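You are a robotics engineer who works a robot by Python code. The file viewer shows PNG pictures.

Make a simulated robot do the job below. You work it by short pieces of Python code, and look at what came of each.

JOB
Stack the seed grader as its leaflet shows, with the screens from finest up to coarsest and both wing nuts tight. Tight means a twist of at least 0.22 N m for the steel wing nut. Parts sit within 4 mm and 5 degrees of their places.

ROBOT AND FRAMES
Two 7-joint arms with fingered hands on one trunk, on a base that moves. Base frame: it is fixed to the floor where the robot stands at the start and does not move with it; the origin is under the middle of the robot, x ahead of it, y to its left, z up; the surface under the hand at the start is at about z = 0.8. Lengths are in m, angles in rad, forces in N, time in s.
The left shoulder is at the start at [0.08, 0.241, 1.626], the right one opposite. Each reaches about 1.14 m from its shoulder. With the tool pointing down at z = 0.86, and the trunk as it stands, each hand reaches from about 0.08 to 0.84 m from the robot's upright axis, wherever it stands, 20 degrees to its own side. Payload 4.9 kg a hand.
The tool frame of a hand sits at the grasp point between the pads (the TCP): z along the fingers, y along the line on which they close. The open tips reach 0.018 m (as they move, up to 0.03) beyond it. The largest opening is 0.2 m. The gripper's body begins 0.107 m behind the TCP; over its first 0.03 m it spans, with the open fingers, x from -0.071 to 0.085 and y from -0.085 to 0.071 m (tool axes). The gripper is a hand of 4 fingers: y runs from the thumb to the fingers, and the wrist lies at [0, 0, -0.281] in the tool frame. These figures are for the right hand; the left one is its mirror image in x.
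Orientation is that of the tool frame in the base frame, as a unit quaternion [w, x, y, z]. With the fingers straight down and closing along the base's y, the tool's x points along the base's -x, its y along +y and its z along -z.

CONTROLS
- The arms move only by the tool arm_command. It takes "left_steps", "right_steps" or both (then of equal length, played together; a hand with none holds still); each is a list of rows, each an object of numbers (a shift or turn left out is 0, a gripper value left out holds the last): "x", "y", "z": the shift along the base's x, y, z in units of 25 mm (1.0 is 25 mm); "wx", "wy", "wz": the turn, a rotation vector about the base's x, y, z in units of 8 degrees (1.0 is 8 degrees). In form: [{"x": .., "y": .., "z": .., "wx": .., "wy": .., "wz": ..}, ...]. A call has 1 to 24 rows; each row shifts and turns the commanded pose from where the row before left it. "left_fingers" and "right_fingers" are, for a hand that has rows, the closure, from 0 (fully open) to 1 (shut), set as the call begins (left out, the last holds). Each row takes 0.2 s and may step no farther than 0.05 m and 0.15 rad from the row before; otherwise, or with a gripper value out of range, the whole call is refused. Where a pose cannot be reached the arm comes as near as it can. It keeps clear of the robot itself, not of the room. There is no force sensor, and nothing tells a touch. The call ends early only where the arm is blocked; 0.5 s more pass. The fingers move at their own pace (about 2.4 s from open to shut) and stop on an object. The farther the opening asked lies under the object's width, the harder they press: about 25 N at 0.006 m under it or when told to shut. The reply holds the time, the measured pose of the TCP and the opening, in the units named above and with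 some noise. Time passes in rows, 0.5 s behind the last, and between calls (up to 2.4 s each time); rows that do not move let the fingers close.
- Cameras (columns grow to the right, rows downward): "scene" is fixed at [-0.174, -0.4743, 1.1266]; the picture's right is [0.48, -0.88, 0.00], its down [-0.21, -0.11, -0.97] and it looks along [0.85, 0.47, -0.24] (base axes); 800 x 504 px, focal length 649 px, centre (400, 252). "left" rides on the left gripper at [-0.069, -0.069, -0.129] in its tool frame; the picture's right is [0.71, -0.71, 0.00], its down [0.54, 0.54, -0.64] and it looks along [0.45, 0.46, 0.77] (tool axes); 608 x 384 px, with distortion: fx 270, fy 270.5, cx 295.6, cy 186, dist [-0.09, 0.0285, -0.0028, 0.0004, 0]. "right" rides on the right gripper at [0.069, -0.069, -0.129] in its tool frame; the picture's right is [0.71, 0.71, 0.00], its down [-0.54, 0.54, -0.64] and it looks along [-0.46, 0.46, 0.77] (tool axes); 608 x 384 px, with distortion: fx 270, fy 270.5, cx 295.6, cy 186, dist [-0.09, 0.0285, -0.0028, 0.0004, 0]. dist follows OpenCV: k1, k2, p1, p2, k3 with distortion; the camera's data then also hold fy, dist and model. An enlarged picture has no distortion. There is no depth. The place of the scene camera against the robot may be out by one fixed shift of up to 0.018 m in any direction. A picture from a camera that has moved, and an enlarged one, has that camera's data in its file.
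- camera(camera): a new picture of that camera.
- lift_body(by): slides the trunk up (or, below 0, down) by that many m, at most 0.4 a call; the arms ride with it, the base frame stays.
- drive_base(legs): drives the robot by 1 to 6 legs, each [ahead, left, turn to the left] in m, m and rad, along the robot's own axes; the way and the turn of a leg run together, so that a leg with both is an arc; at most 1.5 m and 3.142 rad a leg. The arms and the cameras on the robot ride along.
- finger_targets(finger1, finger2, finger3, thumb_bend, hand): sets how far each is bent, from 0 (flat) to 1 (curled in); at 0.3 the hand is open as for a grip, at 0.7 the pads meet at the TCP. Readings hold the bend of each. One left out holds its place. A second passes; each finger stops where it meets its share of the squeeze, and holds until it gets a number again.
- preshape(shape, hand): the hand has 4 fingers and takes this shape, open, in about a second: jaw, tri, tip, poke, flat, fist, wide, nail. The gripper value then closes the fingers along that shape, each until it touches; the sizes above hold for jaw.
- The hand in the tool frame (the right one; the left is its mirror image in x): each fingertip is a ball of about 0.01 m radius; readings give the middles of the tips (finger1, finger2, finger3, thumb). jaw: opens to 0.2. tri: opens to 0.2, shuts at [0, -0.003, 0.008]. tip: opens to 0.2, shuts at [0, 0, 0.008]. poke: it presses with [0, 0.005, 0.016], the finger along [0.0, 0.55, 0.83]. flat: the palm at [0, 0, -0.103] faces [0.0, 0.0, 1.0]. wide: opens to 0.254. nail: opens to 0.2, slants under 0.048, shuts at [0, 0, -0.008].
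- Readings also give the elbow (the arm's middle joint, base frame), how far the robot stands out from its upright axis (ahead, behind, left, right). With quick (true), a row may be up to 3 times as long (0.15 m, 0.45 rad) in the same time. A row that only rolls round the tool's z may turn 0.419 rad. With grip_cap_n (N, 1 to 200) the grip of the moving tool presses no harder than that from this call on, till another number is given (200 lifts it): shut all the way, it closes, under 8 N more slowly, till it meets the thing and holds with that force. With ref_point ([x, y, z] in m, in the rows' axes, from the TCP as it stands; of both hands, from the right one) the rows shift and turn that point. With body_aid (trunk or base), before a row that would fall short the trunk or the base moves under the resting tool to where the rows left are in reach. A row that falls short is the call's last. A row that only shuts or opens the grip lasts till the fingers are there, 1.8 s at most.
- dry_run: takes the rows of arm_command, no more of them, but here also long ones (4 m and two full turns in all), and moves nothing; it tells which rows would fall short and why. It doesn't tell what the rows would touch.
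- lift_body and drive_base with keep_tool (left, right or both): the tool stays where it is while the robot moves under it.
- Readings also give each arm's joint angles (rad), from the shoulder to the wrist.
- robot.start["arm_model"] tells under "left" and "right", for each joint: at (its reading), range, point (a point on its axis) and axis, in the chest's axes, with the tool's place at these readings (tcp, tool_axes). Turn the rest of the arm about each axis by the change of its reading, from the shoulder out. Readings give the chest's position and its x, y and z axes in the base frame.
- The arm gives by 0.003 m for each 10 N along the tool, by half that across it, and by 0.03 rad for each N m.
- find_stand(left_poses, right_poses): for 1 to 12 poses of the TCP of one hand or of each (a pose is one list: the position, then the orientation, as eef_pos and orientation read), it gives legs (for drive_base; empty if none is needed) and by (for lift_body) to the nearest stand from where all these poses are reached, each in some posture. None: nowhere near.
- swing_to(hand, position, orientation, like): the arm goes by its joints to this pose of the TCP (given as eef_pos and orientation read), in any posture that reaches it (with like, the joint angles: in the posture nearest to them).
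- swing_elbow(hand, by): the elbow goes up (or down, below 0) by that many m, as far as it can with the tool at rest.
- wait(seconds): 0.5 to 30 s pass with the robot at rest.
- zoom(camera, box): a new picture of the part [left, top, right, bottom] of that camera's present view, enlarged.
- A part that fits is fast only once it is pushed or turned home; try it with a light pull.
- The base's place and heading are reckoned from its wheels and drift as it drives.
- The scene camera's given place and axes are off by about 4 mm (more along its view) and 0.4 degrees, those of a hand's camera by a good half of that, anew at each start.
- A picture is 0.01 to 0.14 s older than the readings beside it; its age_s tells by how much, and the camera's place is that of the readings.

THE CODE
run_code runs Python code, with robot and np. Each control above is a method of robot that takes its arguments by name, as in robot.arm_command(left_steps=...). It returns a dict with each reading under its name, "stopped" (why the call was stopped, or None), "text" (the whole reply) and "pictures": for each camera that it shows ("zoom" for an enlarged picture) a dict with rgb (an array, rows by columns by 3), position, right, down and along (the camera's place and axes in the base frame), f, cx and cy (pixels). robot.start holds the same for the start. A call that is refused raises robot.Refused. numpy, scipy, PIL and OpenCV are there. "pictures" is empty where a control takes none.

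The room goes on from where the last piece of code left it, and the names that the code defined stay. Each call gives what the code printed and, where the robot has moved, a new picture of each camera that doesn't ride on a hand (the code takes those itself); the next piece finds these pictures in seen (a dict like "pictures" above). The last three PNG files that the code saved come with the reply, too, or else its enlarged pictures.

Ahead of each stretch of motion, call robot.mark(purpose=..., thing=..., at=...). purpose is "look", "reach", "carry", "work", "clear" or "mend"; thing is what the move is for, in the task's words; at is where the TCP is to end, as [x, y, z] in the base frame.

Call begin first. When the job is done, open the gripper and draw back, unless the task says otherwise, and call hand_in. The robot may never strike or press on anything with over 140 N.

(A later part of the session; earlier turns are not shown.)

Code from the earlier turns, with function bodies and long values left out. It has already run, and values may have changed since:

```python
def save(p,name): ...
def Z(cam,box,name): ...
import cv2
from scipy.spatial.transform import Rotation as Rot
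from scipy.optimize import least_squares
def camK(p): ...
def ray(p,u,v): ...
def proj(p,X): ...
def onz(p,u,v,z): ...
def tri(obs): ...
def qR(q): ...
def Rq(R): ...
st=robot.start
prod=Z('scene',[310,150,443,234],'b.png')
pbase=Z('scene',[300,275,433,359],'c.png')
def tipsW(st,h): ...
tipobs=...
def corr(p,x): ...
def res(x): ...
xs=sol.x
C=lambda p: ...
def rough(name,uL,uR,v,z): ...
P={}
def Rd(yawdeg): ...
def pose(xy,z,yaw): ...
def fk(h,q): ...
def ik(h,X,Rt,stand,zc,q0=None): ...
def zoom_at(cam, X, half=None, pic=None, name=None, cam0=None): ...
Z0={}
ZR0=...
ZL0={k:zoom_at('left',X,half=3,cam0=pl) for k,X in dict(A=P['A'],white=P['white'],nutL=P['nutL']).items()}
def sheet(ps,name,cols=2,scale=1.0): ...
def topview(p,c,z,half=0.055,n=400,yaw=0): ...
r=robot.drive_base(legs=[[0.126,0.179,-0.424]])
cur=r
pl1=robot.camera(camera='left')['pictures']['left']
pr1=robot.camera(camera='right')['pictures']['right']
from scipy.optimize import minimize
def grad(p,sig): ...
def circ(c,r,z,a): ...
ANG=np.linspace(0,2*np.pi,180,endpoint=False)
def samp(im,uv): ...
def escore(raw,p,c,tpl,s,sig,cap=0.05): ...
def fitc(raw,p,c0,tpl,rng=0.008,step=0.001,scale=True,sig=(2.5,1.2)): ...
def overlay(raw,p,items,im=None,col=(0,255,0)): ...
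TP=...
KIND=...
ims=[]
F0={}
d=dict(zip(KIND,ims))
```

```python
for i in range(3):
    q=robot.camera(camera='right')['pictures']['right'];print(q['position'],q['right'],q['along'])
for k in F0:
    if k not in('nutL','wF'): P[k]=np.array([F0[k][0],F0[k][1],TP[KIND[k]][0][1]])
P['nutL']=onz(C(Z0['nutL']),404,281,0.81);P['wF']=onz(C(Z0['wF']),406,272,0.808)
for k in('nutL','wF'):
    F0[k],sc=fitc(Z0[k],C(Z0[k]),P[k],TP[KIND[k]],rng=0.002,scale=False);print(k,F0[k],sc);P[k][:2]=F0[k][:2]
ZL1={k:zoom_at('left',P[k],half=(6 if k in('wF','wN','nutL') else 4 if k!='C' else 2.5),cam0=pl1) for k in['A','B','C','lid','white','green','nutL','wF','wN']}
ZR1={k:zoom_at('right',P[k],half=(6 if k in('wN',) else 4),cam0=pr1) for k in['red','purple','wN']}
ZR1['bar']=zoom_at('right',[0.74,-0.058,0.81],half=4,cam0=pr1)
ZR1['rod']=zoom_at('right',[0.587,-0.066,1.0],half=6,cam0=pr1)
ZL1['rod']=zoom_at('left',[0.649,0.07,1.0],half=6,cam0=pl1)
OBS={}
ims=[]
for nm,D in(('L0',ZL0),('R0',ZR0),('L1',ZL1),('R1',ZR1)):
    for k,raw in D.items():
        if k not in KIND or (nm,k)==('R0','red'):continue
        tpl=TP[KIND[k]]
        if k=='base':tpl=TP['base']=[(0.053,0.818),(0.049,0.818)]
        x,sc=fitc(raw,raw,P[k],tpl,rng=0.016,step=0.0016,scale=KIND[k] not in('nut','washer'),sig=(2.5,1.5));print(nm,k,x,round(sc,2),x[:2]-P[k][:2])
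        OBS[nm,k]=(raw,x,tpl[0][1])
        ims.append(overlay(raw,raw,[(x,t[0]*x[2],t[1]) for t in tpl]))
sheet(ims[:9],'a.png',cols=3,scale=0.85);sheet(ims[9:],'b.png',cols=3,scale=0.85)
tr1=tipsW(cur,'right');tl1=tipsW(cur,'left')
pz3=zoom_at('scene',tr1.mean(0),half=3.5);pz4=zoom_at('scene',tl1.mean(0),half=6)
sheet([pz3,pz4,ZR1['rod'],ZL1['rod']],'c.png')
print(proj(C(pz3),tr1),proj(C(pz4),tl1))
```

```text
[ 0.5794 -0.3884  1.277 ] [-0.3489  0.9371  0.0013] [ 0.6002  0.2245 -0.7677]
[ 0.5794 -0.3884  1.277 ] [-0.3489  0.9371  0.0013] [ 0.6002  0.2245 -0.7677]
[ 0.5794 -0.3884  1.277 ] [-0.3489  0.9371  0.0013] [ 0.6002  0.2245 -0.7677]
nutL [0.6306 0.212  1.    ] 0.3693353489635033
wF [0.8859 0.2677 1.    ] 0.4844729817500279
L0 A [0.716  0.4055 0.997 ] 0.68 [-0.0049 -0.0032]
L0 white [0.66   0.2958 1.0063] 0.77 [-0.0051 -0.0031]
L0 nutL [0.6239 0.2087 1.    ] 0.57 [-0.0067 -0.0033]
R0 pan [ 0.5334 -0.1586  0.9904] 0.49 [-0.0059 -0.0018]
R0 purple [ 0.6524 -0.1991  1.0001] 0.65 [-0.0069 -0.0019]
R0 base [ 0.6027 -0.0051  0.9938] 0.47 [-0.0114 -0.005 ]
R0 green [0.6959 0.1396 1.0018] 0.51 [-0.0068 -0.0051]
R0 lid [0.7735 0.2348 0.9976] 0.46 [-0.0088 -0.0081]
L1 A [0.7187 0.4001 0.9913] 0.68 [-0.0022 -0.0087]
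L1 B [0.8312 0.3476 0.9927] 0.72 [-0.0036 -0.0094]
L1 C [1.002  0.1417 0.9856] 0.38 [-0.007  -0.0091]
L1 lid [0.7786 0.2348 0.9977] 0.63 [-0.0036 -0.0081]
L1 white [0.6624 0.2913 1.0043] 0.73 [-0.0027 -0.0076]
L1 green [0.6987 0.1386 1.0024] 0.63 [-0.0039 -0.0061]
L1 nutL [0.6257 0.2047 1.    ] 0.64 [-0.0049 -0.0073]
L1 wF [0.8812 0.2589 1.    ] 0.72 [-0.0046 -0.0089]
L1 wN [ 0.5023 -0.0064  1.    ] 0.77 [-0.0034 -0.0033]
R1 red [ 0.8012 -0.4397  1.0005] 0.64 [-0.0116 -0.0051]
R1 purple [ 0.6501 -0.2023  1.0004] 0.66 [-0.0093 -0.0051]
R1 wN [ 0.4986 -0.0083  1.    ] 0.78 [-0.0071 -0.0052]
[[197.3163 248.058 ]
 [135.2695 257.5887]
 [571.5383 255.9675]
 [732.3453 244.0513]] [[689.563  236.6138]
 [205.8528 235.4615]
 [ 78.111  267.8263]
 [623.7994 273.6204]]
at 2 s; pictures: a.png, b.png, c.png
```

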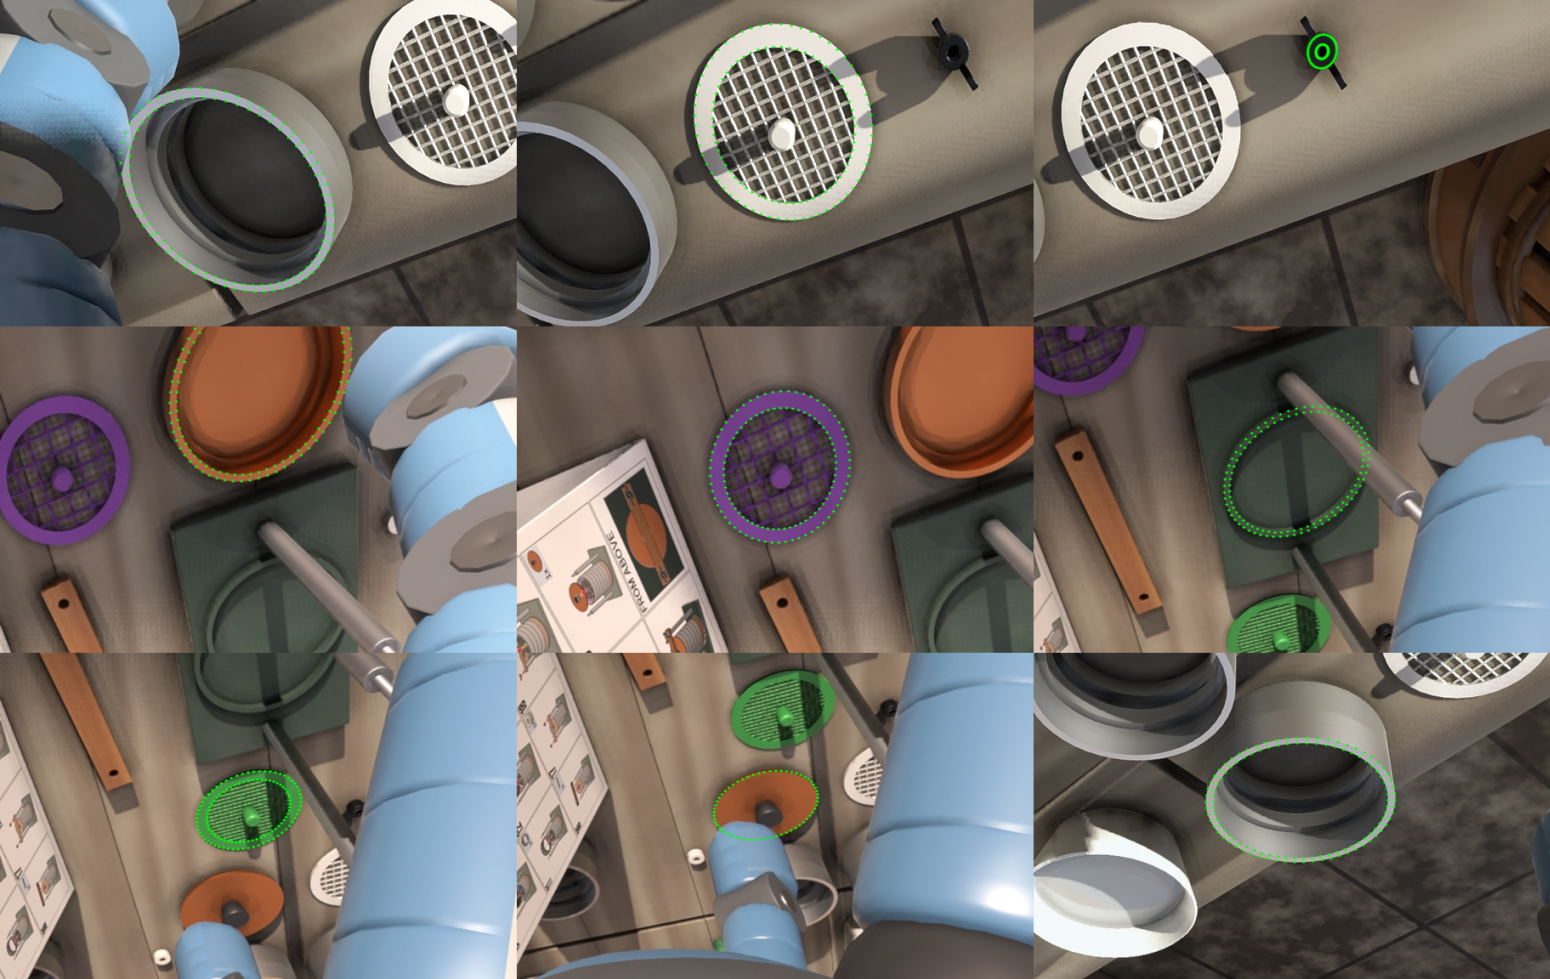

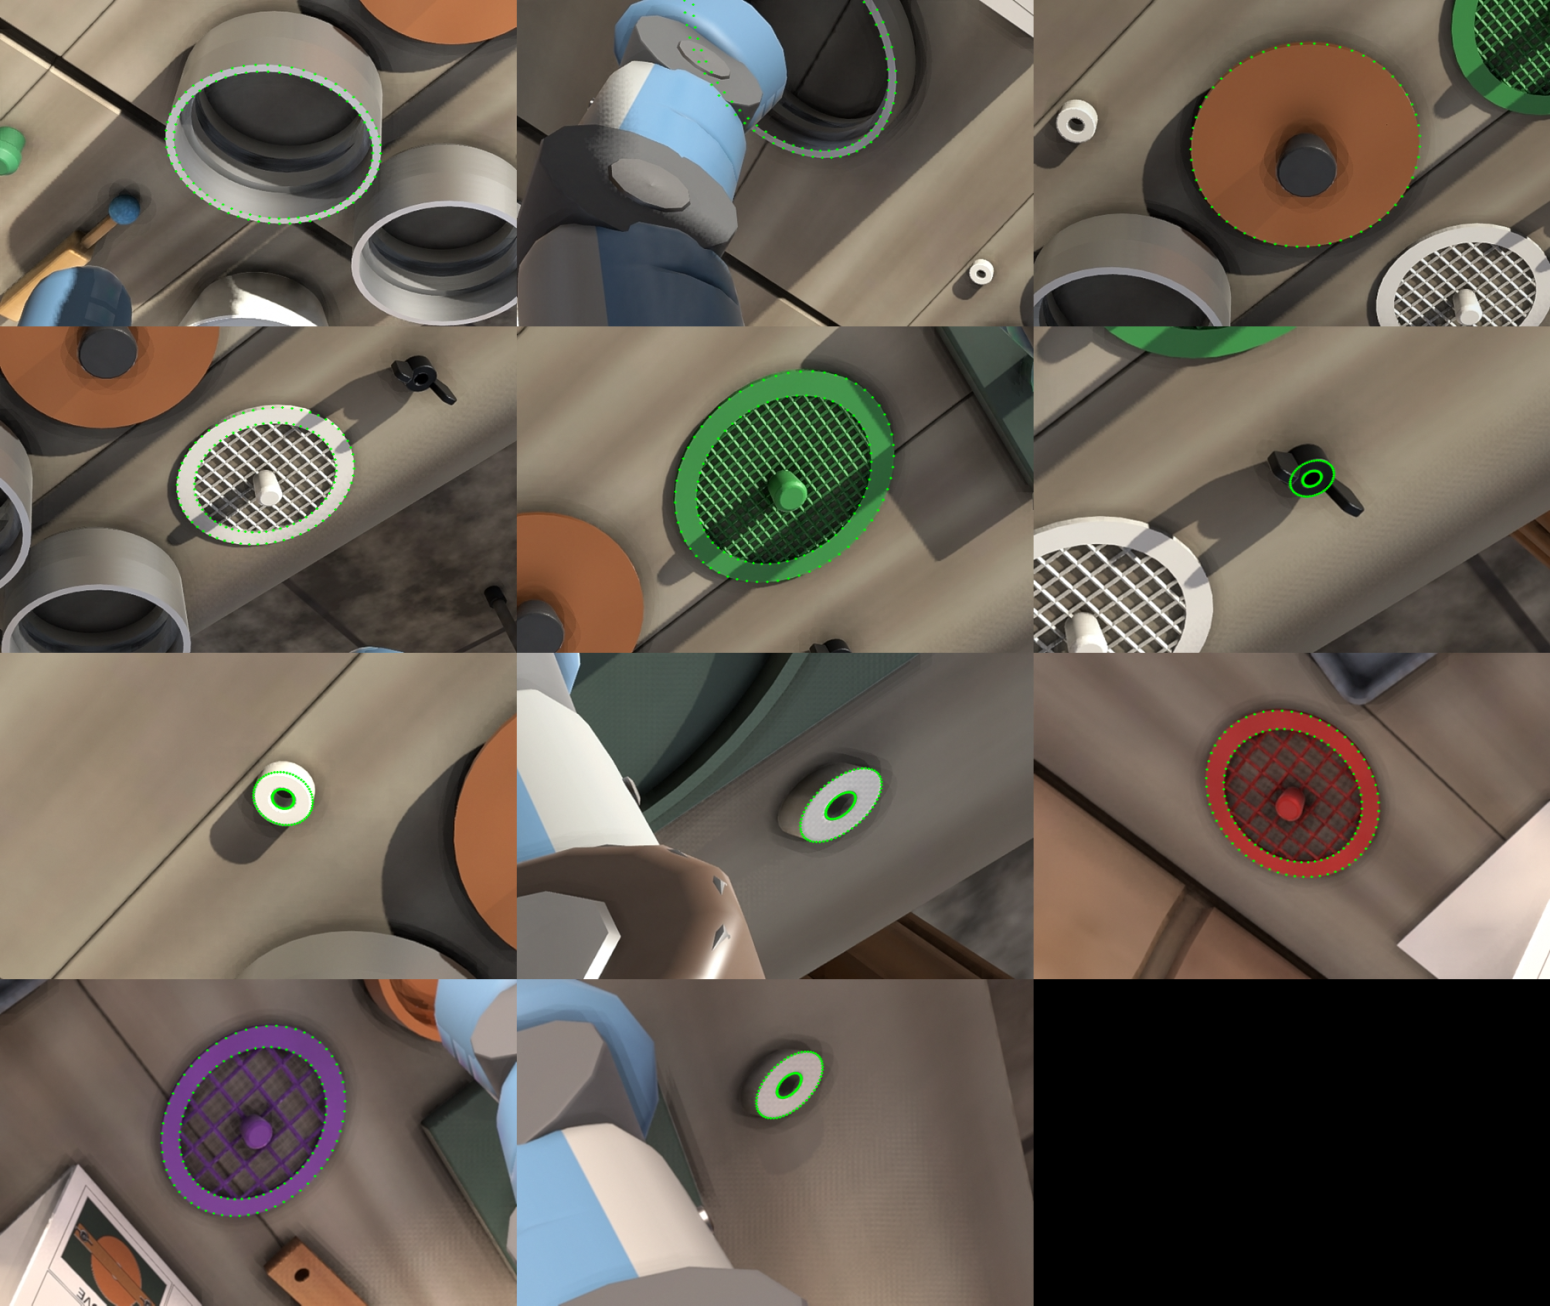

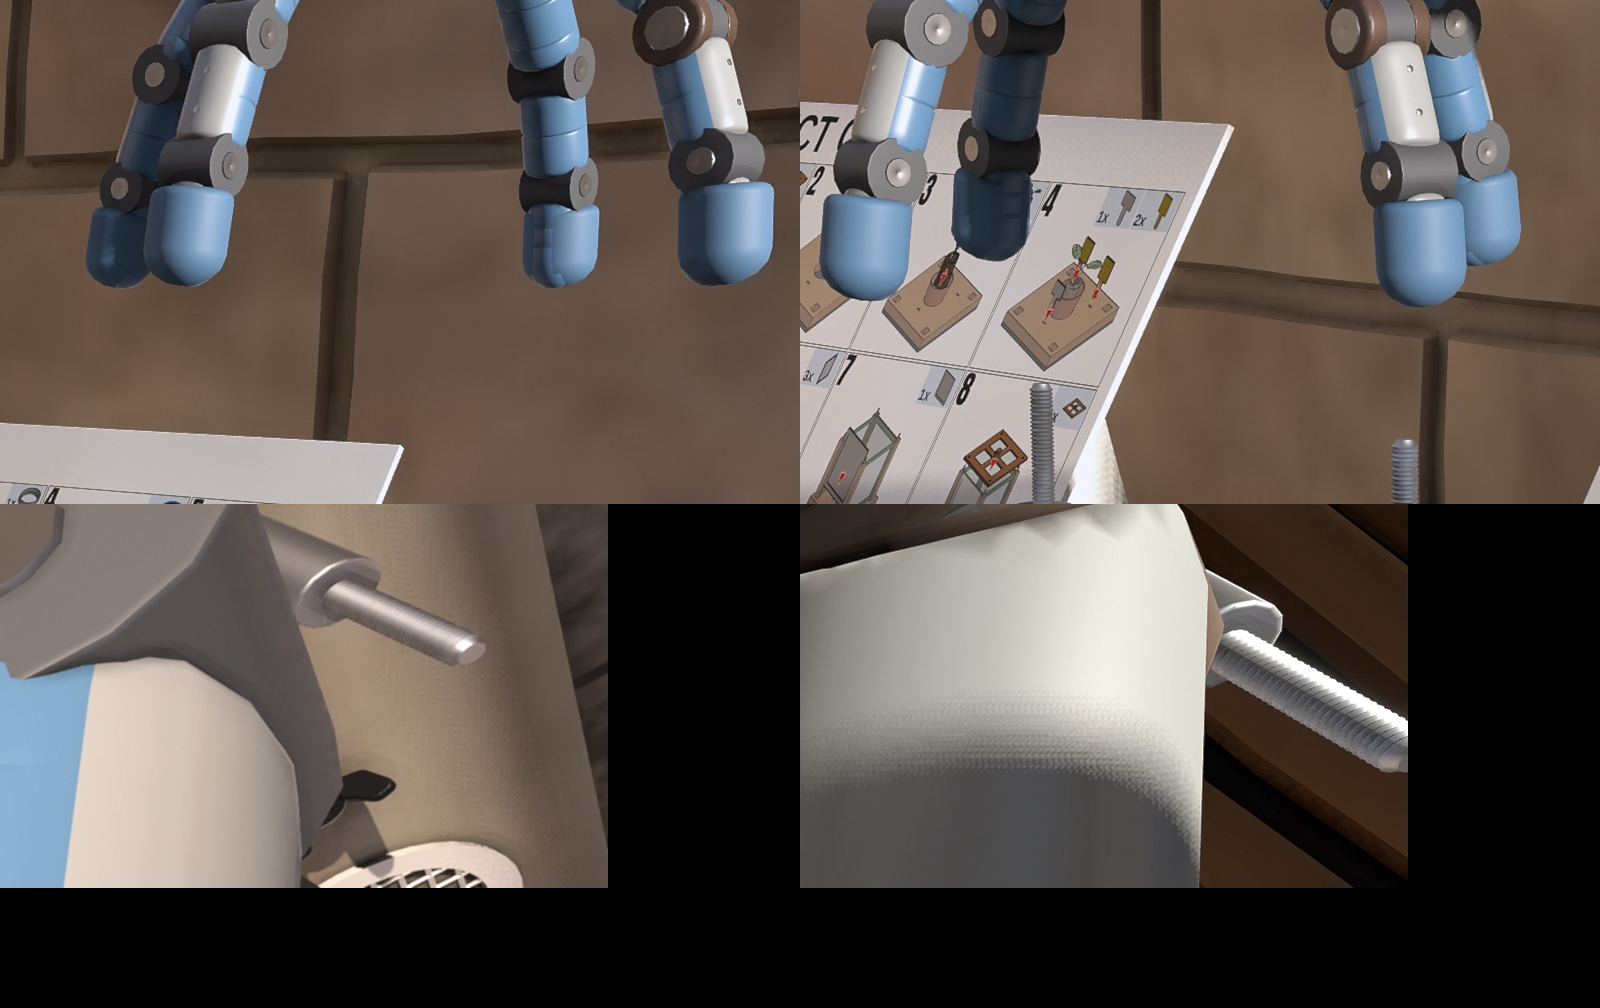

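```python
def lite(p): return {k:(np.array(v) if isinstance(v,(list,np.ndarray)) else v) for k,v in p.items() if k in('position','right','down','along','f','fy','cx','cy','dist')}
def hcorr(p,x):
    q=lite(p);B=np.stack([q['right'],q['down'],q['along']],1)
    q['position']=q['position']+B@x[:3];B2=B@Rot.from_rotvec(x[3:6]).as_matrix()
    q['right'],q['down'],q['along']=B2.T
    return q
def rigid(p,R,t,piv=np.zeros(3)):
    q=dict(p);q['position']=R@(q['position']-piv)+piv+t
    for k in('right','down','along'):q[k]=R@q[k]
    return q
VIEWS={}  # name -> (hand, tcp, frame)
def addview(nm,h,s,fr=1): VIEWS[nm]=(h,np.array(s[h+'_eef_pos']),fr)
addview('L0','left',st,0);addview('R0','right',st,0);addview('L1','left',cur);addview('R1','right',cur)
PO=[]  # (view or 'S', litecam, point name, u, v, sigma px, apparent radius / depth or None)
TO=[]  # (view, scene litecam, tip xyz, u, v)
def addfit(view,raw,p,name,x,z,r=None,sig=0.0003):
    X=np.array([x[0],x[1],z]);uv=proj(p,X)[0];d=np.linalg.norm(X-p['position'])
    PO.append((view,lite(raw),name,uv[0],uv[1],sig*raw['f']/d,None if r is None else r*x[2]/d))
RAD=dict(screen=0.047,pan=0.053,pile=0.053,lid=0.053,base=0.053)
F0['base'],_=fitc(pbase,C(pbase),P['base'],TP['base'],rng=0.006)
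for k in F0: addfit('S',Z0[k],C(Z0[k]),k,F0[k],TP[KIND[k]][0][1],RAD.get(KIND[k]) if k not in('C','base') else None,sig=0.0003 if k!='C' else 0.001)
for (nm,k),(raw,x,z) in OBS.items():
    if (nm,k)==('R0','base'):continue
    addfit(nm,raw,raw,k,x,z,RAD.get(KIND[k]) if k not in('C',) and (nm,k)!=('R0','pan') else None,sig=0.0003 if k!='C' else 0.001)
PO+= [('S',lite(prod),'rodR',597,141,1.5,None),('S',lite(prod),'rodL',233,84,1.5,None),('R1',lite(ZR1['rod']),'rodR',471,148,2,None),('L1',lite(ZL1['rod']),'rodL',602,258,6,None)]
PO+= [('S',lite(Z0['bar']),'holeR',0,0,1e6,None)][:0]
for v_,l in(('R0',tipobs[:4]),('L0',tipobs[4:6])):
    for p,X,u,v in l:TO.append((v_,lite(p),X,u,v))
for X,(u,v) in zip(tr1,[(187,254.5),(122,262),(559.5,262),(725.5,254)]):TO.append(('R1',lite(pz3),X,u,v))
for X,(u,v) in zip(tl1,[(680,234),(191,230),(64.5,264),(621,268)]):TO.append(('L1',lite(pz4),X,u,v))
PT={k:P[k].copy() for k in KIND};PT['rodR']=np.array([0.587,-0.066,1.026]);PT['rodL']=np.array([0.649,0.07,1.026])
HK=dict(screen=0.003,pan=0.03,pile=0.052,lid=0.011,washer=0.008,base=0.018,nut=0.01)
CAL=dict(S=xs.copy(),left=np.zeros(6),right=np.zeros(6),T0=np.zeros(3),zt=np.array([0.8]),rs=np.array([1.,1.]),hk=np.zeros(len(HK)))
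VC={}
EXTRA=[]
def BA(verbose=True):
    names=sorted({o[2] for o in PO});vs=list(VIEWS)
    blocks=[('c',k,CAL[k]) for k in CAL]+[('v',v,VC.get(v,np.zeros(6))) for v in vs]+[('p',n,PT[n]) for n in names]
    x0=np.concatenate([b[2] for b in blocks]);idx={};i=0
    for t,k,v in blocks: idx[t,k]=slice(i,i+len(v));i+=len(v)
    def f(x,lab=None):
        g=lambda t,k:x[idx[t,k]];r=[]
        T0=g('c','T0');R0=Rot.from_rotvec([0,0,T0[2]]).as_matrix();t0=np.r_[T0[:2],0];piv0=np.array([0.1,0.1,0])
        RV={v:Rot.from_rotvec(g('v',v)[3:]).as_matrix() for v in vs}
        for view,p,n,u,v,s,ar in PO:
            if view=='S':q=corr(p,g('c','S'))
            else:
                h,tcp,fr=VIEWS[view];q=rigid(hcorr(p,g('c',h)),RV[view],g('v',view)[:3],tcp+[0,0,0.1])
                if fr==0:q=rigid(q,R0,t0,piv0)
            X=g('p',n);uv=proj(q,X)[0];e=[(uv[0]-u)/s,(uv[1]-v)/s]
            if ar is not None:
                kd=KIND[n];rr=RAD[kd]*g('c','rs')[0 if kd=='screen' else 1];e.append((ar*np.linalg.norm(X-q['position'])/rr-1)/0.003)
            r+=e
            if lab is not None and max(np.abs(e))>2:lab.append((view,n,np.round(e,1)))
        for view,p,X,u,v in TO:
            h,tcp,fr=VIEWS[view];pv=tcp+[0,0,0.1];Y=RV[view]@(X-pv)+pv+g('v',view)[:3]
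            if fr==0:Y=R0@(Y-piv0)+piv0+t0
            q=corr(p,g('c','S'));uv=proj(q,Y)[0];s=0.0008*p['f']/np.linalg.norm(Y-q['position']);e=[(uv[0]-u)/s,(uv[1]-v)/s];r+=e
            if lab is not None and max(np.abs(e))>2:lab.append((view,'tip',np.round(e,1)))
        for n in names:
            if n in KIND and KIND[n] in HK: r.append((g('p',n)[2]-g('c','zt')[0]-HK[KIND[n]]-g('c','hk')[list(HK).index(KIND[n])])/0.0002)
            r+=list((g('p',n)-PT[n])/0.1)
        rl,rr=g('p','rodL'),g('p','rodR');r+=[(rl[2]-rr[2])/0.0002]+list(((rl+rr)/2-g('p','base'))[:2]/0.0005)
        for fn in EXTRA:r+=list(fn(g))
        for v in vs:r+=list(g('v',v)/np.r_[[0.0007]*3,[0.002]*3])
        r+=list(g('c','S')/np.r_[[0.011]*3,[0.005]*3])+list(g('c','left')/np.r_[[0.002]*3,[0.003]*3])+list(g('c','right')/np.r_[[0.002]*3,[0.003]*3])
        r+=list(T0/0.005)+list((g('c','rs')-1)/0.008)+list(g('c','hk')/np.array([0.0002,0.0007,0.001,0.001,0.0004,0.001,0.0007]))
        return np.array(r)
    so=least_squares(f,x0,loss='soft_l1',f_scale=2,x_scale=0.001,max_nfev=30)
    for t,k,v in blocks:{'c':CAL,'v':VC,'p':PT}[t][k]=so.x[idx[t,k]].copy()
    cov=np.linalg.pinv(so.jac.T@so.jac);sd=np.sqrt(np.diag(cov))
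    if verbose:
        lab=[];f(so.x,lab);print('cost',so.cost,len(so.fun)-len(x0),lab)
        for k in CAL:print(k,CAL[k],sd[idx['c',k]])
        for n in names:print(n,PT[n],sd[idx['p',n]])
C=lambda p:corr(lite(p),CAL['S'])
import time;t_=time.time();BA();print(time.time()-t_);print(VC)
```

```text
cost 37.15030540111971 150 [('R0', 'lid', array([-0.4,  1. ,  2.7])), ('R0', 'tip', array([2.6, 0.5])), ('L0', 'tip', array([-2.3, -0. ])), ('R1', 'tip', array([-2.2, -1.1])), ('L1', 'tip', array([-2.9,  0.9]))]
S [ 0.0047  0.008   0.0013  0.0023  0.0037 -0.0053] [0.002  0.0019 0.001  0.0006 0.001  0.0019]
left [ 0.0023 -0.0004 -0.0003 -0.0011  0.002  -0.0012] [0.0019 0.0008 0.0006 0.002  0.0023 0.0019]
right [-0.0011  0.0023 -0.0009 -0.0021 -0.0005 -0.0009] [0.001  0.0013 0.0009 0.0021 0.0019 0.002 ]
T0 [-0.0005 -0.0013 -0.0043] [0.001  0.0015 0.002 ]
zt [0.8029] [0.0008]
rs [0.9994 0.991 ] [0.0024 0.0026]
hk [ 0.     -0.0001 -0.0007 -0.0003 -0.0001  0.0014  0.0004] [0.0002 0.0004 0.0004 0.0004 0.0003 0.0005 0.0004]
A [0.7154 0.3974 0.8542] [0.0018 0.0018 0.0008]
B [0.8277 0.3453 0.8541] [0.0019 0.0017 0.0008]
C [0.9985 0.1402 0.8542] [0.0022 0.0014 0.0008]
base [ 0.604  -0.0091  0.8224] [0.0015 0.0011 0.0009]
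blue [ 0.5203 -0.2906  0.8059] [0.0017 0.0009 0.0009]
green [0.6967 0.1363 0.8059] [0.0016 0.0013 0.0009]
lid [0.7754 0.2325 0.8135] [0.0017 0.0014 0.0009]
nutL [0.6237 0.202  0.8132] [0.0015 0.0014 0.0009]
nutR [ 0.4305 -0.1736  0.8132] [0.0017 0.0011 0.0009]
pan [ 0.5337 -0.1612  0.8328] [0.0015 0.001  0.0009]
purple [ 0.6526 -0.2019  0.8059] [0.0016 0.0009 0.0009]
red [ 0.8036 -0.4384  0.8059] [0.002  0.0009 0.0009]
rodL [0.6353 0.0579 1.0272] [0.0016 0.0012 0.0006]
rodR [ 0.5724 -0.076   1.0272] [0.0014 0.001  0.0006]
torn [ 0.3755 -0.3029  0.8059] [0.0016 0.0011 0.0009]
wF [0.8778 0.2566 0.8107] [0.0019 0.0015 0.0009]
wN [ 0.5012 -0.0086  0.8108] [0.0015 0.0012 0.0009]
white [0.6596 0.2885 0.8058] [0.0016 0.0016 0.0009]
yellow [ 0.4694 -0.397   0.8059] [0.0018 0.001  0.0009]
7.0378499031066895
{'L0': array([ 0.0005, -0.0007,  0.    , -0.001 , -0.0013,  0.0003]), 'R0': array([-0.0005,  0.0006,  0.0002, -0.0003,  0.0002,  0.001 ]), 'L1': array([-0.    , -0.0006,  0.0008,  0.0008,  0.001 ,  0.001 ]), 'R1': array([ 0.    ,  0.0006, -0.0012,  0.0023, -0.0007,  0.001 ])}
at 2 s; pictures: none, as the robot has not moved
```

```python
CMD={h:[np.array(cur[h+'_eef_pos'])+VC[v][:3],Rd(-24.7)] for h,v in(('left','L1'),('right','R1'))}
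LOG=[]
def yawof(R):
    M=R@np.diag([-1.,1,-1]);return np.degrees(np.arctan2(M[1,0]-M[0,1],M[0,0]+M[1,1]))
def tiltof(R): return np.degrees(-R[:2,2])
def curve(pts,rad):
    pts=[np.array(p,float) for p in pts];out=[pts[0]]
    for i in range(1,len(pts)-1):
        a,b,c=pts[i-1:i+2];la=np.linalg.norm(a-b);lc=np.linalg.norm(c-b)
        if la<1e-6 or lc<1e-6: out.append(b);continue
        rr=rad[i-1] if isinstance(rad,(list,tuple)) else rad
        ra=min(rr,la*(0.5 if i>1 else 1));rc=min(rr,lc*(0.5 if i<len(pts)-2 else 1))
        s=b+(a-b)/la*ra;e=b+(c-b)/lc*rc
        for t in np.linspace(0,1,13):out.append((1-t)**2*s+2*t*(1-t)*b+t*t*e)
    out.append(pts[-1]);return np.array(out)
def plan(h,pts,dyaw=0,rad=0.05,v=0.042,v0=0.015,v1=0.008,acc=0.014,turn=(0,1),rot=None,nmin=1):
    cv=curve([CMD[h][0]]+list(pts),rad);s=np.r_[0,np.cumsum(np.linalg.norm(np.diff(cv,axis=0),axis=1))];L=s[-1]
    rv=np.array([0,0,np.radians(dyaw)]) if rot is None else np.array(rot)
    ang=np.linalg.norm(rv)
    if L<1e-6:
        n=max(nmin,int(np.ceil(ang/0.14)));return [np.r_[0,0,0,rv/n] for _ in range(n)]
    g=np.linspace(0,L,400);vv=np.minimum(v,np.minimum(np.sqrt(v0**2+2*acc*g),np.sqrt(v1**2+2*acc*(L-g))))
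    fr=np.clip((g/L-turn[0])/(turn[1]-turn[0]),0,1)
    if ang>0: vv=np.minimum(vv,0.135/np.maximum(np.gradient(fr,g)*ang,1e-9))
    T=np.r_[0,np.cumsum(np.diff(g)/((vv[1:]+vv[:-1])/2))];n=max(nmin,int(np.ceil(T[-1]-1e-9)))
    gs=np.interp(np.linspace(0,T[-1],n+1),T,g);X=np.stack([np.interp(gs,s,cv[:,i]) for i in range(3)],1);F=np.interp(gs,g,fr)
    return [np.r_[X[i+1]-X[i],rv*(F[i+1]-F[i])] for i in range(n)]
def torows(st_): return [dict(zip(('x','y','z','wx','wy','wz'),[float(a) for a in np.r_[s[:3]/0.025,s[3:]/np.radians(8)]])) for s in st_]
def show(h):
    R=qR(cur[h+'_orientation']);p=np.array(cur[h+'_eef_pos'])
    print(h,'t',cur['t'],'pos',p,'err mm',np.round((p-CMD[h][0])*1000,1),'yaw %.1f'%yawof(R),'rot err',np.round(Rot.from_matrix(R@CMD[h][1].T).as_rotvec(),4),'w',cur[h+'_width'],'q',cur[h+'_joint angles'],'elbow',cur[h+'_elbow'])
    print('   tips',cur[h+'_fingertips'],cur[h+'_bend'])
def run(h,steps,fingers=None,quiet=False,**kw):
    global cur
    nch=int(np.ceil(len(steps)/24));m=int(np.ceil(len(steps)/nch))
    for i in range(0,len(steps),m):
        ch=steps[i:i+m];a={h+'_steps':torows(ch)}
        if fingers is not None and i==0:a[h+'_fingers']=float(fingers)
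        r=robot.arm_command(**a,**kw);cur=r
        for s in ch:CMD[h][0]=CMD[h][0]+s[:3];CMD[h][1]=Rot.from_rotvec(s[3:]).as_matrix()@CMD[h][1]
        LOG.append((h,CMD[h][0].copy(),CMD[h][1].copy(),{k:v for k,v in r.items() if k!='pictures'}))
        if r['stopped']: print('STOPPED',r['stopped'],r['text']);raise RuntimeError('stopped')
    if not quiet:show(h)
    return r
def dry(h,steps):
    print(len(steps),'rows;',robot.dry_run(**{h+'_steps':torows(steps[:24])})['text'])
def mark(p,t,at): robot.mark(purpose=p,thing=t,at=[round(float(a),4) for a in at])
YR=-70.2;YL=-160.2
tgt=np.r_[PT['pan'][:2],0.885]
s_=plan('right',[tgt+[0,0,0.07],tgt],dyaw=YR+24.7,turn=(0,0.8))
dry('right',s_)
mark('reach','pan',np.r_[tgt[:2],0.835])
r=run('right',s_,fingers=0.38);print(r['text'],r['pictures'].keys())
pr2=robot.camera(camera='right')['pictures']['right'];save(pr2,'a.png')
```

```text
11 rows; every row is in reach
right fingertips at the last pose, as now bent (base frame): [[0.495, -0.059, 0.878], [0.635, -0.124, 0.878], [0.569, -0.264, 0.878], [0.429, -0.198, 0.878]]
right t 5.5 pos [ 0.5321 -0.1597  0.8859] err mm [-1.6  1.5  0.9] yaw -70.0 rot err [0.0028 0.0005 0.0026] w 0.1235 q [1.309, 0.464, -2.07, 1.777, 0.405, -1.541, 0.019] elbow [0.1429, -0.2904, 1.2153]
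   tips [[0.0709, 0.0001, 0.0077], [-0.0003, 0.071, 0.0083], [-0.0716, -0.0008, 0.0084], [0.0003, -0.0721, 0.0074]] [0.45, 0.45, 0.45, 0.45]
t: 5.5
left_eef_pos: [0.8389, 0.1365, 1.0522]
left_orientation: [0.0, 0.214, 0.977, 0.002]
left_width: 0.1998
left_shape: jaw
left_bend: [0.3, 0.3, 0.3, 0.3]
left_fingertips: [[-0.1104, 0.0002, 0.0077], [0.0002, 0.11, 0.0086], [0.1102, -0.0008, 0.0074], [0.0006, -0.1105, 0.0075]]
left_joint angles: [-0.037, 0.237, 0.117, 1.768, -0.031, -2.002, 1.48]
left_elbow: [0.4658, 0.2698, 1.1999]
right_eef_pos: [0.5321, -0.1597, 0.8859]
right_orientation: [-0.001, 0.574, 0.819, 0.001]
right_width: 0.1235
right_shape: jaw
right_bend: [0.45, 0.45, 0.45, 0.45]
right_fingertips: [[0.0709, 0.0001, 0.0077], [-0.0003, 0.071, 0.0083], [-0.0716, -0.0008, 0.0084], [0.0003, -0.0721, 0.0074]]
right_joint angles: [1.309, 0.464, -2.07, 1.777, 0.405, -1.541, 0.019]
right_elbow: [0.1429, -0.2904, 1.2153]
right joints allow a turn about the tool's z of: [3.316, -4.014]
trunk travel left (down, up): [-0.644, 0.196]
robot x, y, heading: [0.164, 0.1475, -0.432]
stands out: [0.74, 0.3, 0.396, 0.497]
chest position: [0.1667, 0.1449, 1.6257]
chest axes: [[0.9087, -0.4173, -0.0033], [0.4173, 0.9087, 0.0002], [0.0029, -0.0015, 1.0]] dict_keys([])
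at 6 s; pictures: scene, a.png
```

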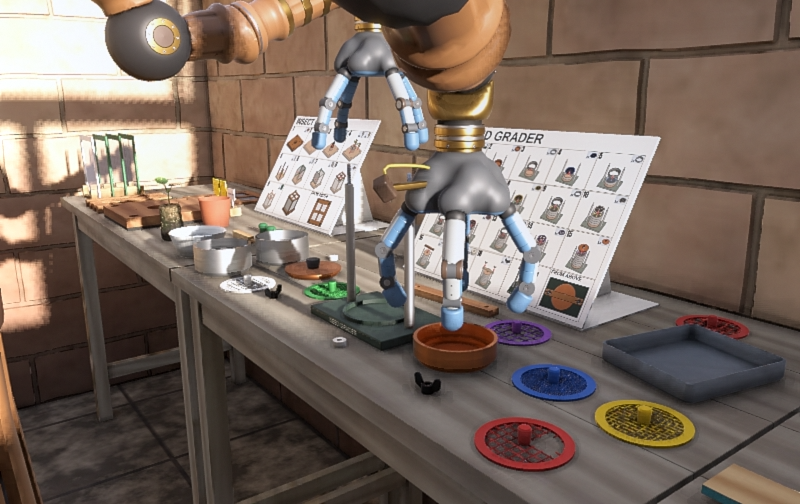

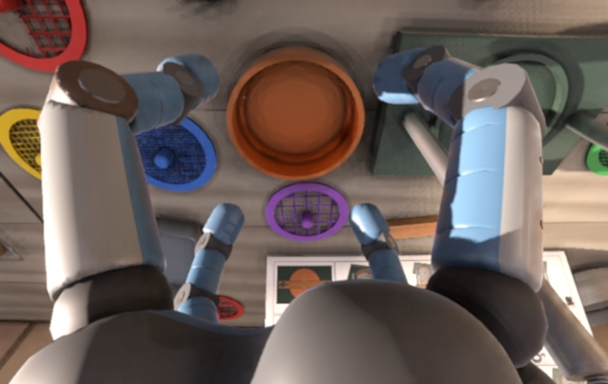

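```python
def HC(h,p): return hcorr(p,CAL[h])
def hzoom(h,X,k,full=None):
    full=full or robot.camera(camera=h)['pictures'][h]
    return zoom_at(h,X,half=k,cam0=HC(h,full))
def kfor(h,full,X,r):
    d=(np.array(X)-full['position'])@full['along'];return float(np.clip(384/(270*2*r*1.35/d),1.2,6))
def tplfor(k):
    z=PT[k][2];return [(t[0]*(0.994 if t[0]>0.048 else 1),z) for t in TP[KIND[k]]]
def observe(view,h,names,add=True,rng=0.005,name='a.png'):
    full=robot.camera(camera=h)['pictures'][h];ims=[];out={}
    if add and view not in VIEWS:addview(view,h,cur)
    for k in names:
        tpl=tplfor(k);raw=hzoom(h,PT[k],kfor(h,full,PT[k],tpl[0][0]),full);p=HC(h,raw)
        big=KIND[k] not in('nut','washer')
        x,sc=fitc(raw,p,PT[k],tpl,rng=rng,scale=big,sig=(2.5,1.5));print(k,'d mm',np.round((x[:2]-PT[k][:2])*1000,1),'scale %.3f score %.2f'%(x[2],sc));out[k]=x
        ims.append(overlay(raw,p,[(x,t[0]*x[2],t[1]) for t in tpl]))
        if add: addfit(view,raw,p,k,x,PT[k][2],tpl[0][0] if big and sc>0.5 else None)
    sheet(ims,name,cols=min(len(ims),2));return out
observe('R2','right',['pan','purple','blue','base'])
pp=zoom_at('scene',np.array(cur['right_eef_pos'])+[0,0,0.07],half=2.5,name='b.png')
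T=np.array(cur['right_eef_pos'])
print(proj(C(pp),tipsW(cur,'right')),proj(C(pp),[T+[0,0,0.107],T+[0,0,0.165]]),pp['f']/((T-C(pp)['position'])@C(pp)['along']))
```

```text
pan d mm [-1.9 -0.9] scale 0.986 score 0.59
purple d mm [-2.7 -1.3] scale 0.993 score 0.65
blue d mm [-2.5 -0.1] scale 0.991 score 0.44
base d mm [-2.1 -2.8] scale 0.991 score 0.33
[[255.3555 399.1812]
 [407.0841 365.8108]
 [544.5075 414.343 ]
 [385.5938 454.5559]] [[401.2566 176.2691]
 [403.3179  53.9612]] 2031.8555243584747
at 6 s; pictures: a.png, b.png
```

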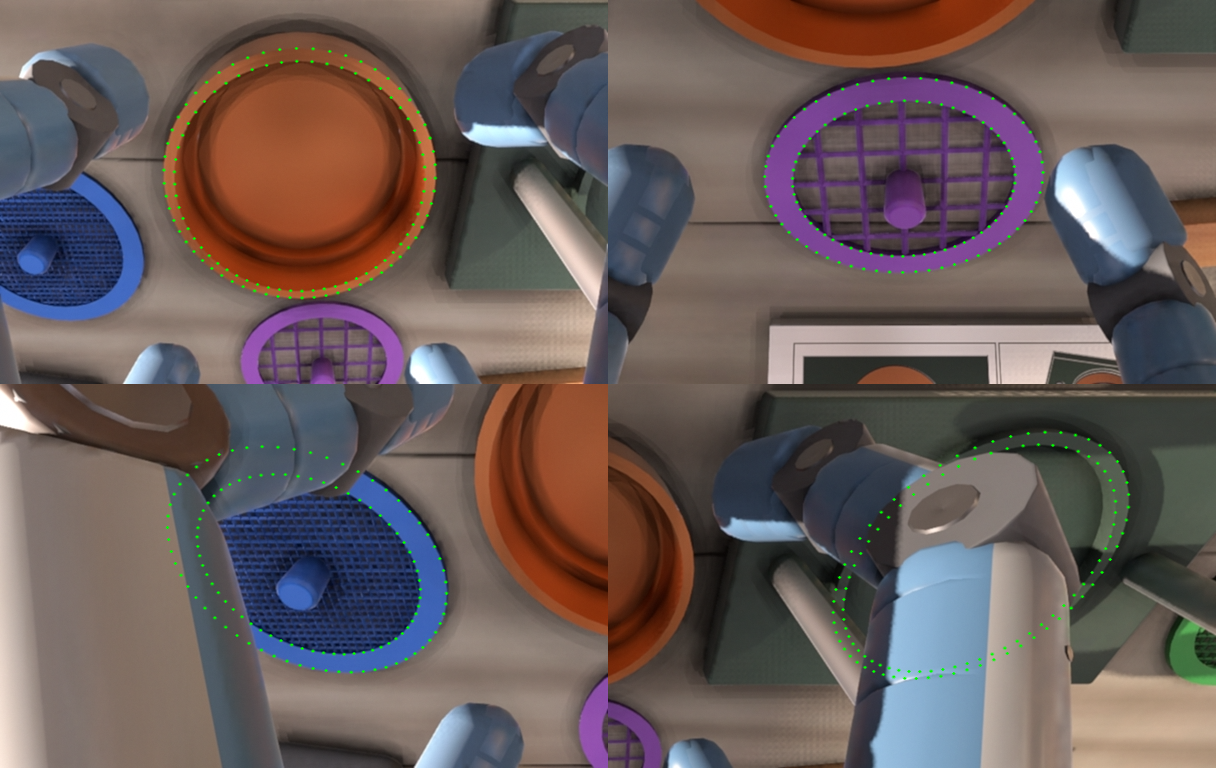

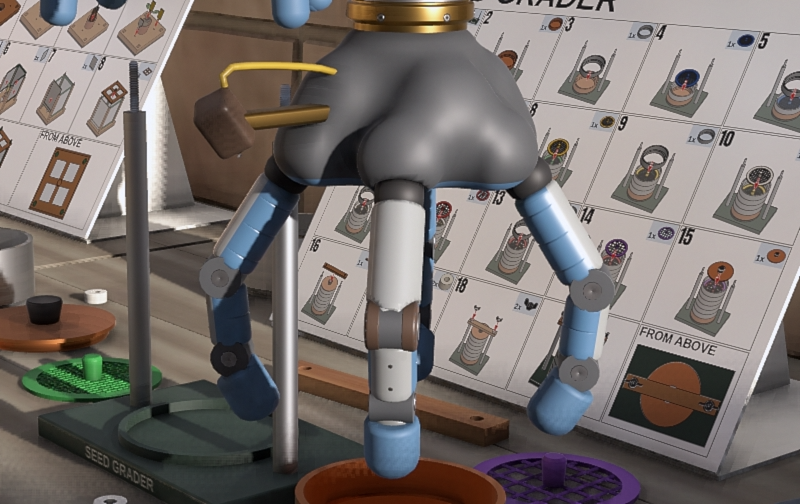

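```python
PO[:]=[o for o in PO if not(o[0]=='R2' and o[2]=='base')]
tw=tipsW(cur,'right')
for X,(u,v) in zip(tw[[0,2,3]],[(253,400),(553,412),(391,455)]):TO.append(('R2',lite(pp),X,u,v))
BA();print(VC)
```

```text
cost 51.33265460882955 164 [('R0', 'lid', array([-0.5,  1.1,  3. ])), ('R0', 'tip', array([2.8, 0.6])), ('L0', 'tip', array([-2.3, -0.1])), ('R1', 'tip', array([ 2.3, -0. ])), ('L1', 'tip', array([-2.6,  0.8])), ('R2', 'tip', array([ 3. , -1.2])), ('R2', 'tip', array([-3.7,  0.4]))]
S [ 0.0034  0.0102  0.0011  0.0023  0.0036 -0.0074] [0.0016 0.0016 0.0009 0.0006 0.0009 0.0017]
left [ 0.0036 -0.0005 -0.0002 -0.0009  0.0022 -0.    ] [0.0016 0.0008 0.0006 0.0019 0.0023 0.0018]
right [ 0.0003  0.002  -0.0022 -0.0012 -0.0015 -0.0018] [0.0008 0.0007 0.0006 0.0018 0.0018 0.0017]
T0 [-0.0005 -0.0002 -0.0055] [0.0009 0.0014 0.0019]
zt [0.8032] [0.0007]
rs [0.9982 0.9888] [0.002  0.0022]
hk [ 0.     -0.0002 -0.0007 -0.0003 -0.0001  0.0014  0.0004] [0.0002 0.0004 0.0004 0.0004 0.0003 0.0005 0.0004]
A [0.7145 0.3962 0.8545] [0.0013 0.0013 0.0006]
B [0.8266 0.344  0.8545] [0.0014 0.0013 0.0006]
C [0.9967 0.1391 0.8545] [0.0017 0.0012 0.0007]
base [ 0.6025 -0.0092  0.8227] [0.001  0.0008 0.0007]
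blue [ 0.5182 -0.2902  0.8062] [0.0009 0.0007 0.0006]
green [0.6954 0.1358 0.8062] [0.001  0.0009 0.0007]
lid [0.7741 0.2316 0.8139] [0.0012 0.0011 0.0007]
nutL [0.6225 0.2014 0.8136] [0.001  0.001  0.0007]
nutR [ 0.4288 -0.1732  0.8136] [0.0013 0.0009 0.0007]
pan [ 0.532 -0.161  0.833] [0.0008 0.0007 0.0006]
purple [ 0.6507 -0.2019  0.8062] [0.0009 0.0006 0.0006]
red [ 0.8016 -0.4383  0.8062] [0.0012 0.0008 0.0007]
rodL [0.6339 0.0576 1.0272] [0.0012 0.0009 0.0005]
rodR [ 0.5708 -0.0758  1.0273] [0.0009 0.0008 0.0005]
torn [ 0.3738 -0.3022  0.8062] [0.0012 0.0009 0.0007]
wF [0.8764 0.2554 0.8111] [0.0014 0.0012 0.0007]
wN [ 0.4997 -0.0088  0.8111] [0.0009 0.0009 0.0007]
white [0.6585 0.2877 0.8062] [0.0011 0.0012 0.0007]
yellow [ 0.4674 -0.3963  0.8062] [0.0012 0.0008 0.0007]
{'L0': array([ 0.0004, -0.0007, -0.0001, -0.0009, -0.0011,  0.0003]), 'R0': array([-0.0004,  0.0007,  0.    , -0.0005, -0.0002,  0.0005]), 'L1': array([-0.0001, -0.0006,  0.0007,  0.0006,  0.0012,  0.0005]), 'R1': array([-0.    ,  0.0009, -0.0015,  0.0015, -0.0002,  0.0001]), 'R2': array([ 0.0001, -0.0002,  0.0005, -0.0005, -0.0013,  0.0018])}
at 6 s; pictures: none, as the robot has not moved
```

```python
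def rel(h,d): return CMD[h][0]+np.array(d,float)
ZERO=[np.zeros(6)]
run('right',plan('right',[np.r_[CMD['right'][0][:2]+[-0.0005,-0.0006],0.8315]]))
run('right',ZERO,fingers=1.0,grip_cap_n=15)
pg=zoom_at('scene',[0.532,-0.161,0.83],half=4.5,name='a.png')
pr3=robot.camera(camera='right')['pictures']['right'];save(pr3,'b.png')
```

```text
right t 6.7 pos [ 0.5311 -0.1621  0.8304] err mm [-2.1 -0.3 -1.1] yaw -70.0 rot err [0.0039 0.0021 0.0026] w 0.1235 q [1.297, 0.435, -2.08, 1.635, 0.382, -1.421, -0.01] elbow [0.1446, -0.2766, 1.2151]
   tips [[0.0709, 0.0001, 0.0077], [-0.0003, 0.071, 0.0083], [-0.0716, -0.0008, 0.0084], [0.0003, -0.0721, 0.0074]] [0.45, 0.45, 0.45, 0.45]
right t 8.3 pos [ 0.5312 -0.1619  0.8302] err mm [-2.  -0.1 -1.3] yaw -70.0 rot err [0.0028 0.0005 0.0026] w 0.0998 q [1.297, 0.435, -2.08, 1.635, 0.382, -1.421, -0.01] elbow [0.142, -0.2746, 1.214]
   tips [[0.0595, 0.0007, 0.0082], [-0.0003, 0.0601, 0.0075], [-0.0589, 0.0008, 0.0083], [0.0, -0.059, 0.0081]] [0.5, 0.5, 0.5, 0.5]
at 8 s; pictures: scene, a.png, b.png
```

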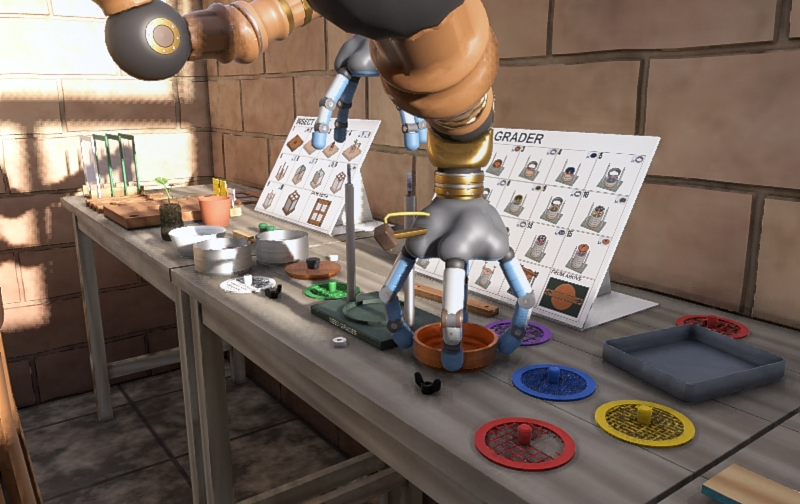

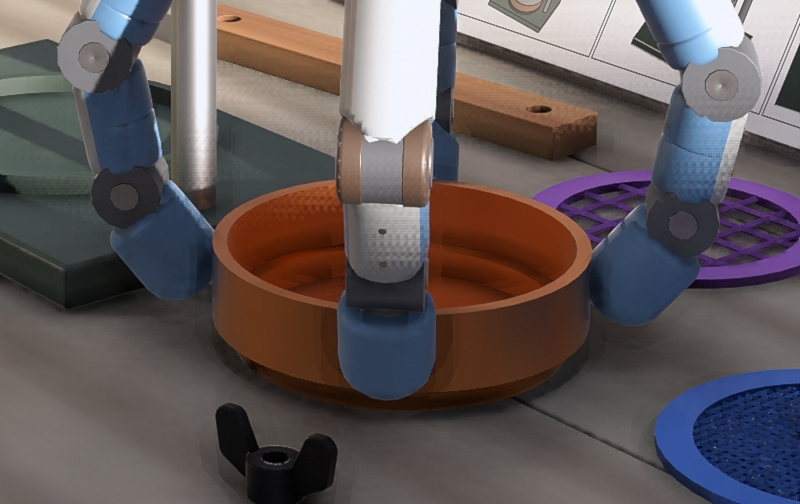

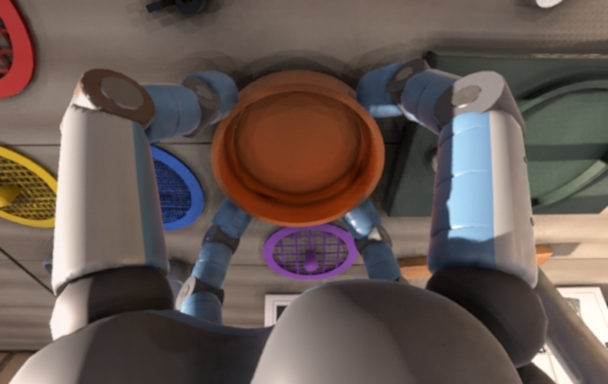

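```python
def sync(h,g=0.5): CMD[h][0]=CMD[h][0]+g*(np.array(cur[h+'_eef_pos'])-CMD[h][0])
CMD['right'][0]+=np.array([-0.0019,0.0002,-0.0006])
x,sc=fitc(pg,C(pg),PT['pan'],tplfor('pan'),rng=0.004);print(x-np.r_[PT['pan'][:2],0],sc)
grab=CMD['right'][0].copy()
G=PT['base'][:2].copy()
mark('carry','pan',np.r_[G,0.843])
s_=plan('right',[np.r_[grab[:2],1.09],np.r_[G,1.09],np.r_[G,1.03]],rad=0.04)
dry('right',s_)
run('right',s_)
pr4=robot.camera(camera='right')['pictures']['right'];save(pr4,'b.png')
pg=zoom_at('scene',np.r_[G,1.03],half=4,name='a.png')
```

```text
[ 0.0001 -0.0003  0.9943] 0.5626255620876683
13 rows; every row is in reach
right fingertips at the last pose, as now bent (base frame): [[0.582, 0.047, 1.024], [0.659, 0.011, 1.024], [0.623, -0.065, 1.024], [0.547, -0.029, 1.024]]
right t 11.4 pos [ 0.6029 -0.0074  1.0333] err mm [0.4 1.8 3.3] yaw -70.0 rot err [0.0039 0.0021 0.0026] w 0.0997 q [0.529, 0.764, -1.754, 1.901, 0.754, -1.682, 0.621] elbow [0.3412, -0.3306, 1.2958]
   tips [[0.0595, 0.0007, 0.0082], [-0.0003, 0.0601, 0.0075], [-0.0589, 0.0008, 0.0083], [0.0, -0.059, 0.0081]] [0.5, 0.5, 0.5, 0.5]
at 11 s; pictures: scene, b.png, a.png
```

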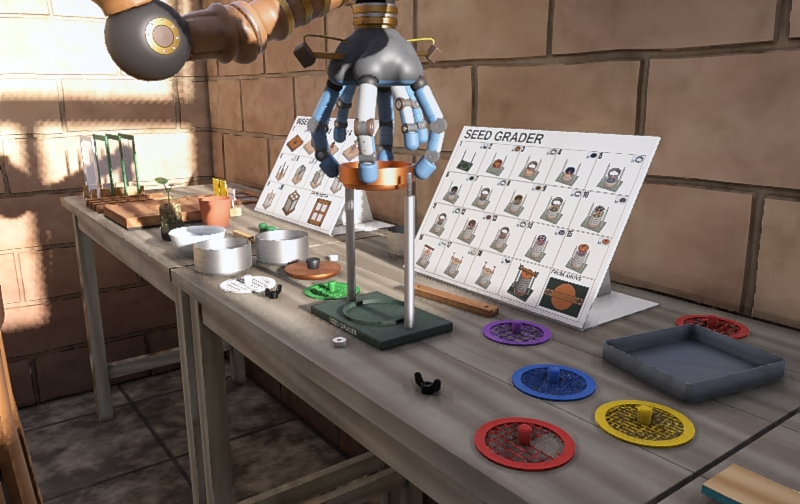

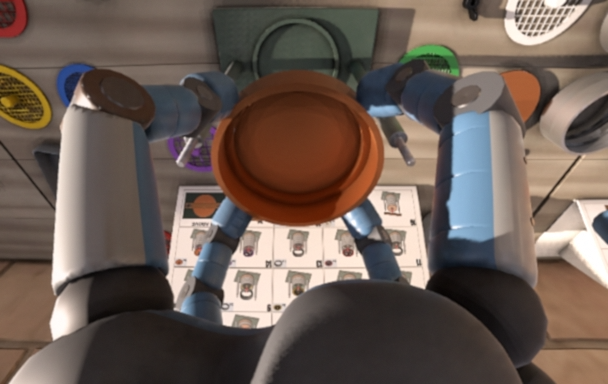

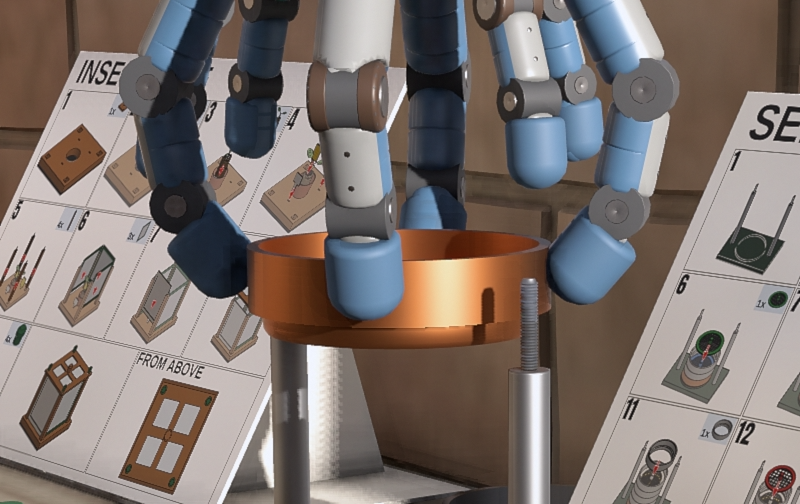

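```python
observe('R4','right',['base','white'],name='a.png')
zr=hzoom('right',PT['rodR'],6);zl=hzoom('right',PT['rodL'],6)
sheet([overlay(z,HC('right',z),[(PT[k],0.003,PT[k][2]),(PT[k],0.007,PT[k][2]-0.03)]) for z,k in((zr,'rodR'),(zl,'rodL'))],'b.png')
print(proj(HC('right',zr),PT['rodR']),proj(HC('right',zl),PT['rodL']))
def held(h,tpl_r,dz,k=1.6,rng=0.005,sk=6,name='c.png',scale=False):
    # rim of the held part in the hand camera and in the scene camera; dz: rim height over the TCP
    T=np.array(cur[h+'_eef_pos']);z=T[2]+dz;tpl=[(r_,z) for r_ in tpl_r];X=np.r_[T[:2],z]
    a=hzoom(h,X,k);pa=HC(h,a);xa,sa=fitc(a,pa,X,tpl,rng=rng,scale=scale,sig=(2.5,1.5))
    b=zoom_at('scene',X,half=sk);pb=C(b)
    # scene: search across the view and in height
    o=pb['position'];d=(X-o)[:2];d/=np.linalg.norm(d);n=np.array([-d[1],d[0]])
    fn=lambda y,sg:-escore(b,pb,xa[:2]+n*y[0]/1000,[(r_,z+y[1]/1000) for r_ in tpl_r],1,sg)
    best=min((fn((i,j),2.5),i,j) for i in np.arange(-4,4.1,0.5) for j in np.arange(-5,5.1,0.5))
    so=minimize(fn,best[1:],args=(1.2,),method='Nelder-Mead',options=dict(initial_simplex=np.array(best[1:])+np.array([[0,0],[.3,0],[0,.3]]),xatol=0.01))
    Xb=np.r_[xa[:2]+n*so.x[0]/1000,z+so.x[1]/1000];ua=proj(pa,np.r_[xa[:2],z])[0];ub=proj(pb,Xb)[0]
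    Y,e=tri([(pa,*ua),(pb,*ub)])
    sheet([overlay(a,pa,[(xa,r_*xa[2],z) for r_ in tpl_r]),overlay(b,pb,[(Xb,r_,Xb[2]) for r_ in tpl_r])],name)
    print('held',Y,e,'from TCP mm',np.round((Y-T)*1000,1),'scores %.2f %.2f scale %.3f'%(sa,-so.fun/180/len(tpl_r),xa[2]))
    return Y,(a,ua),(b,ub)
RR=[0.0525,0.0485]
Y,oa,ob=held('right',RR,0.003)
```

```text
base d mm [-0.3  2.4] scale 0.994 score 0.43
white d mm [0.  2.6] scale 1.006 score 0.32
[[310.927  192.8896]] [[297.3783 192.6465]]
held [ 0.6061 -0.0057  1.0316] [0.0012, 0.0012] from TCP mm [ 3.2  1.7 -1.7] scores 0.45 0.52 scale 1.000
at 11 s; pictures: a.png, b.png, c.png
```

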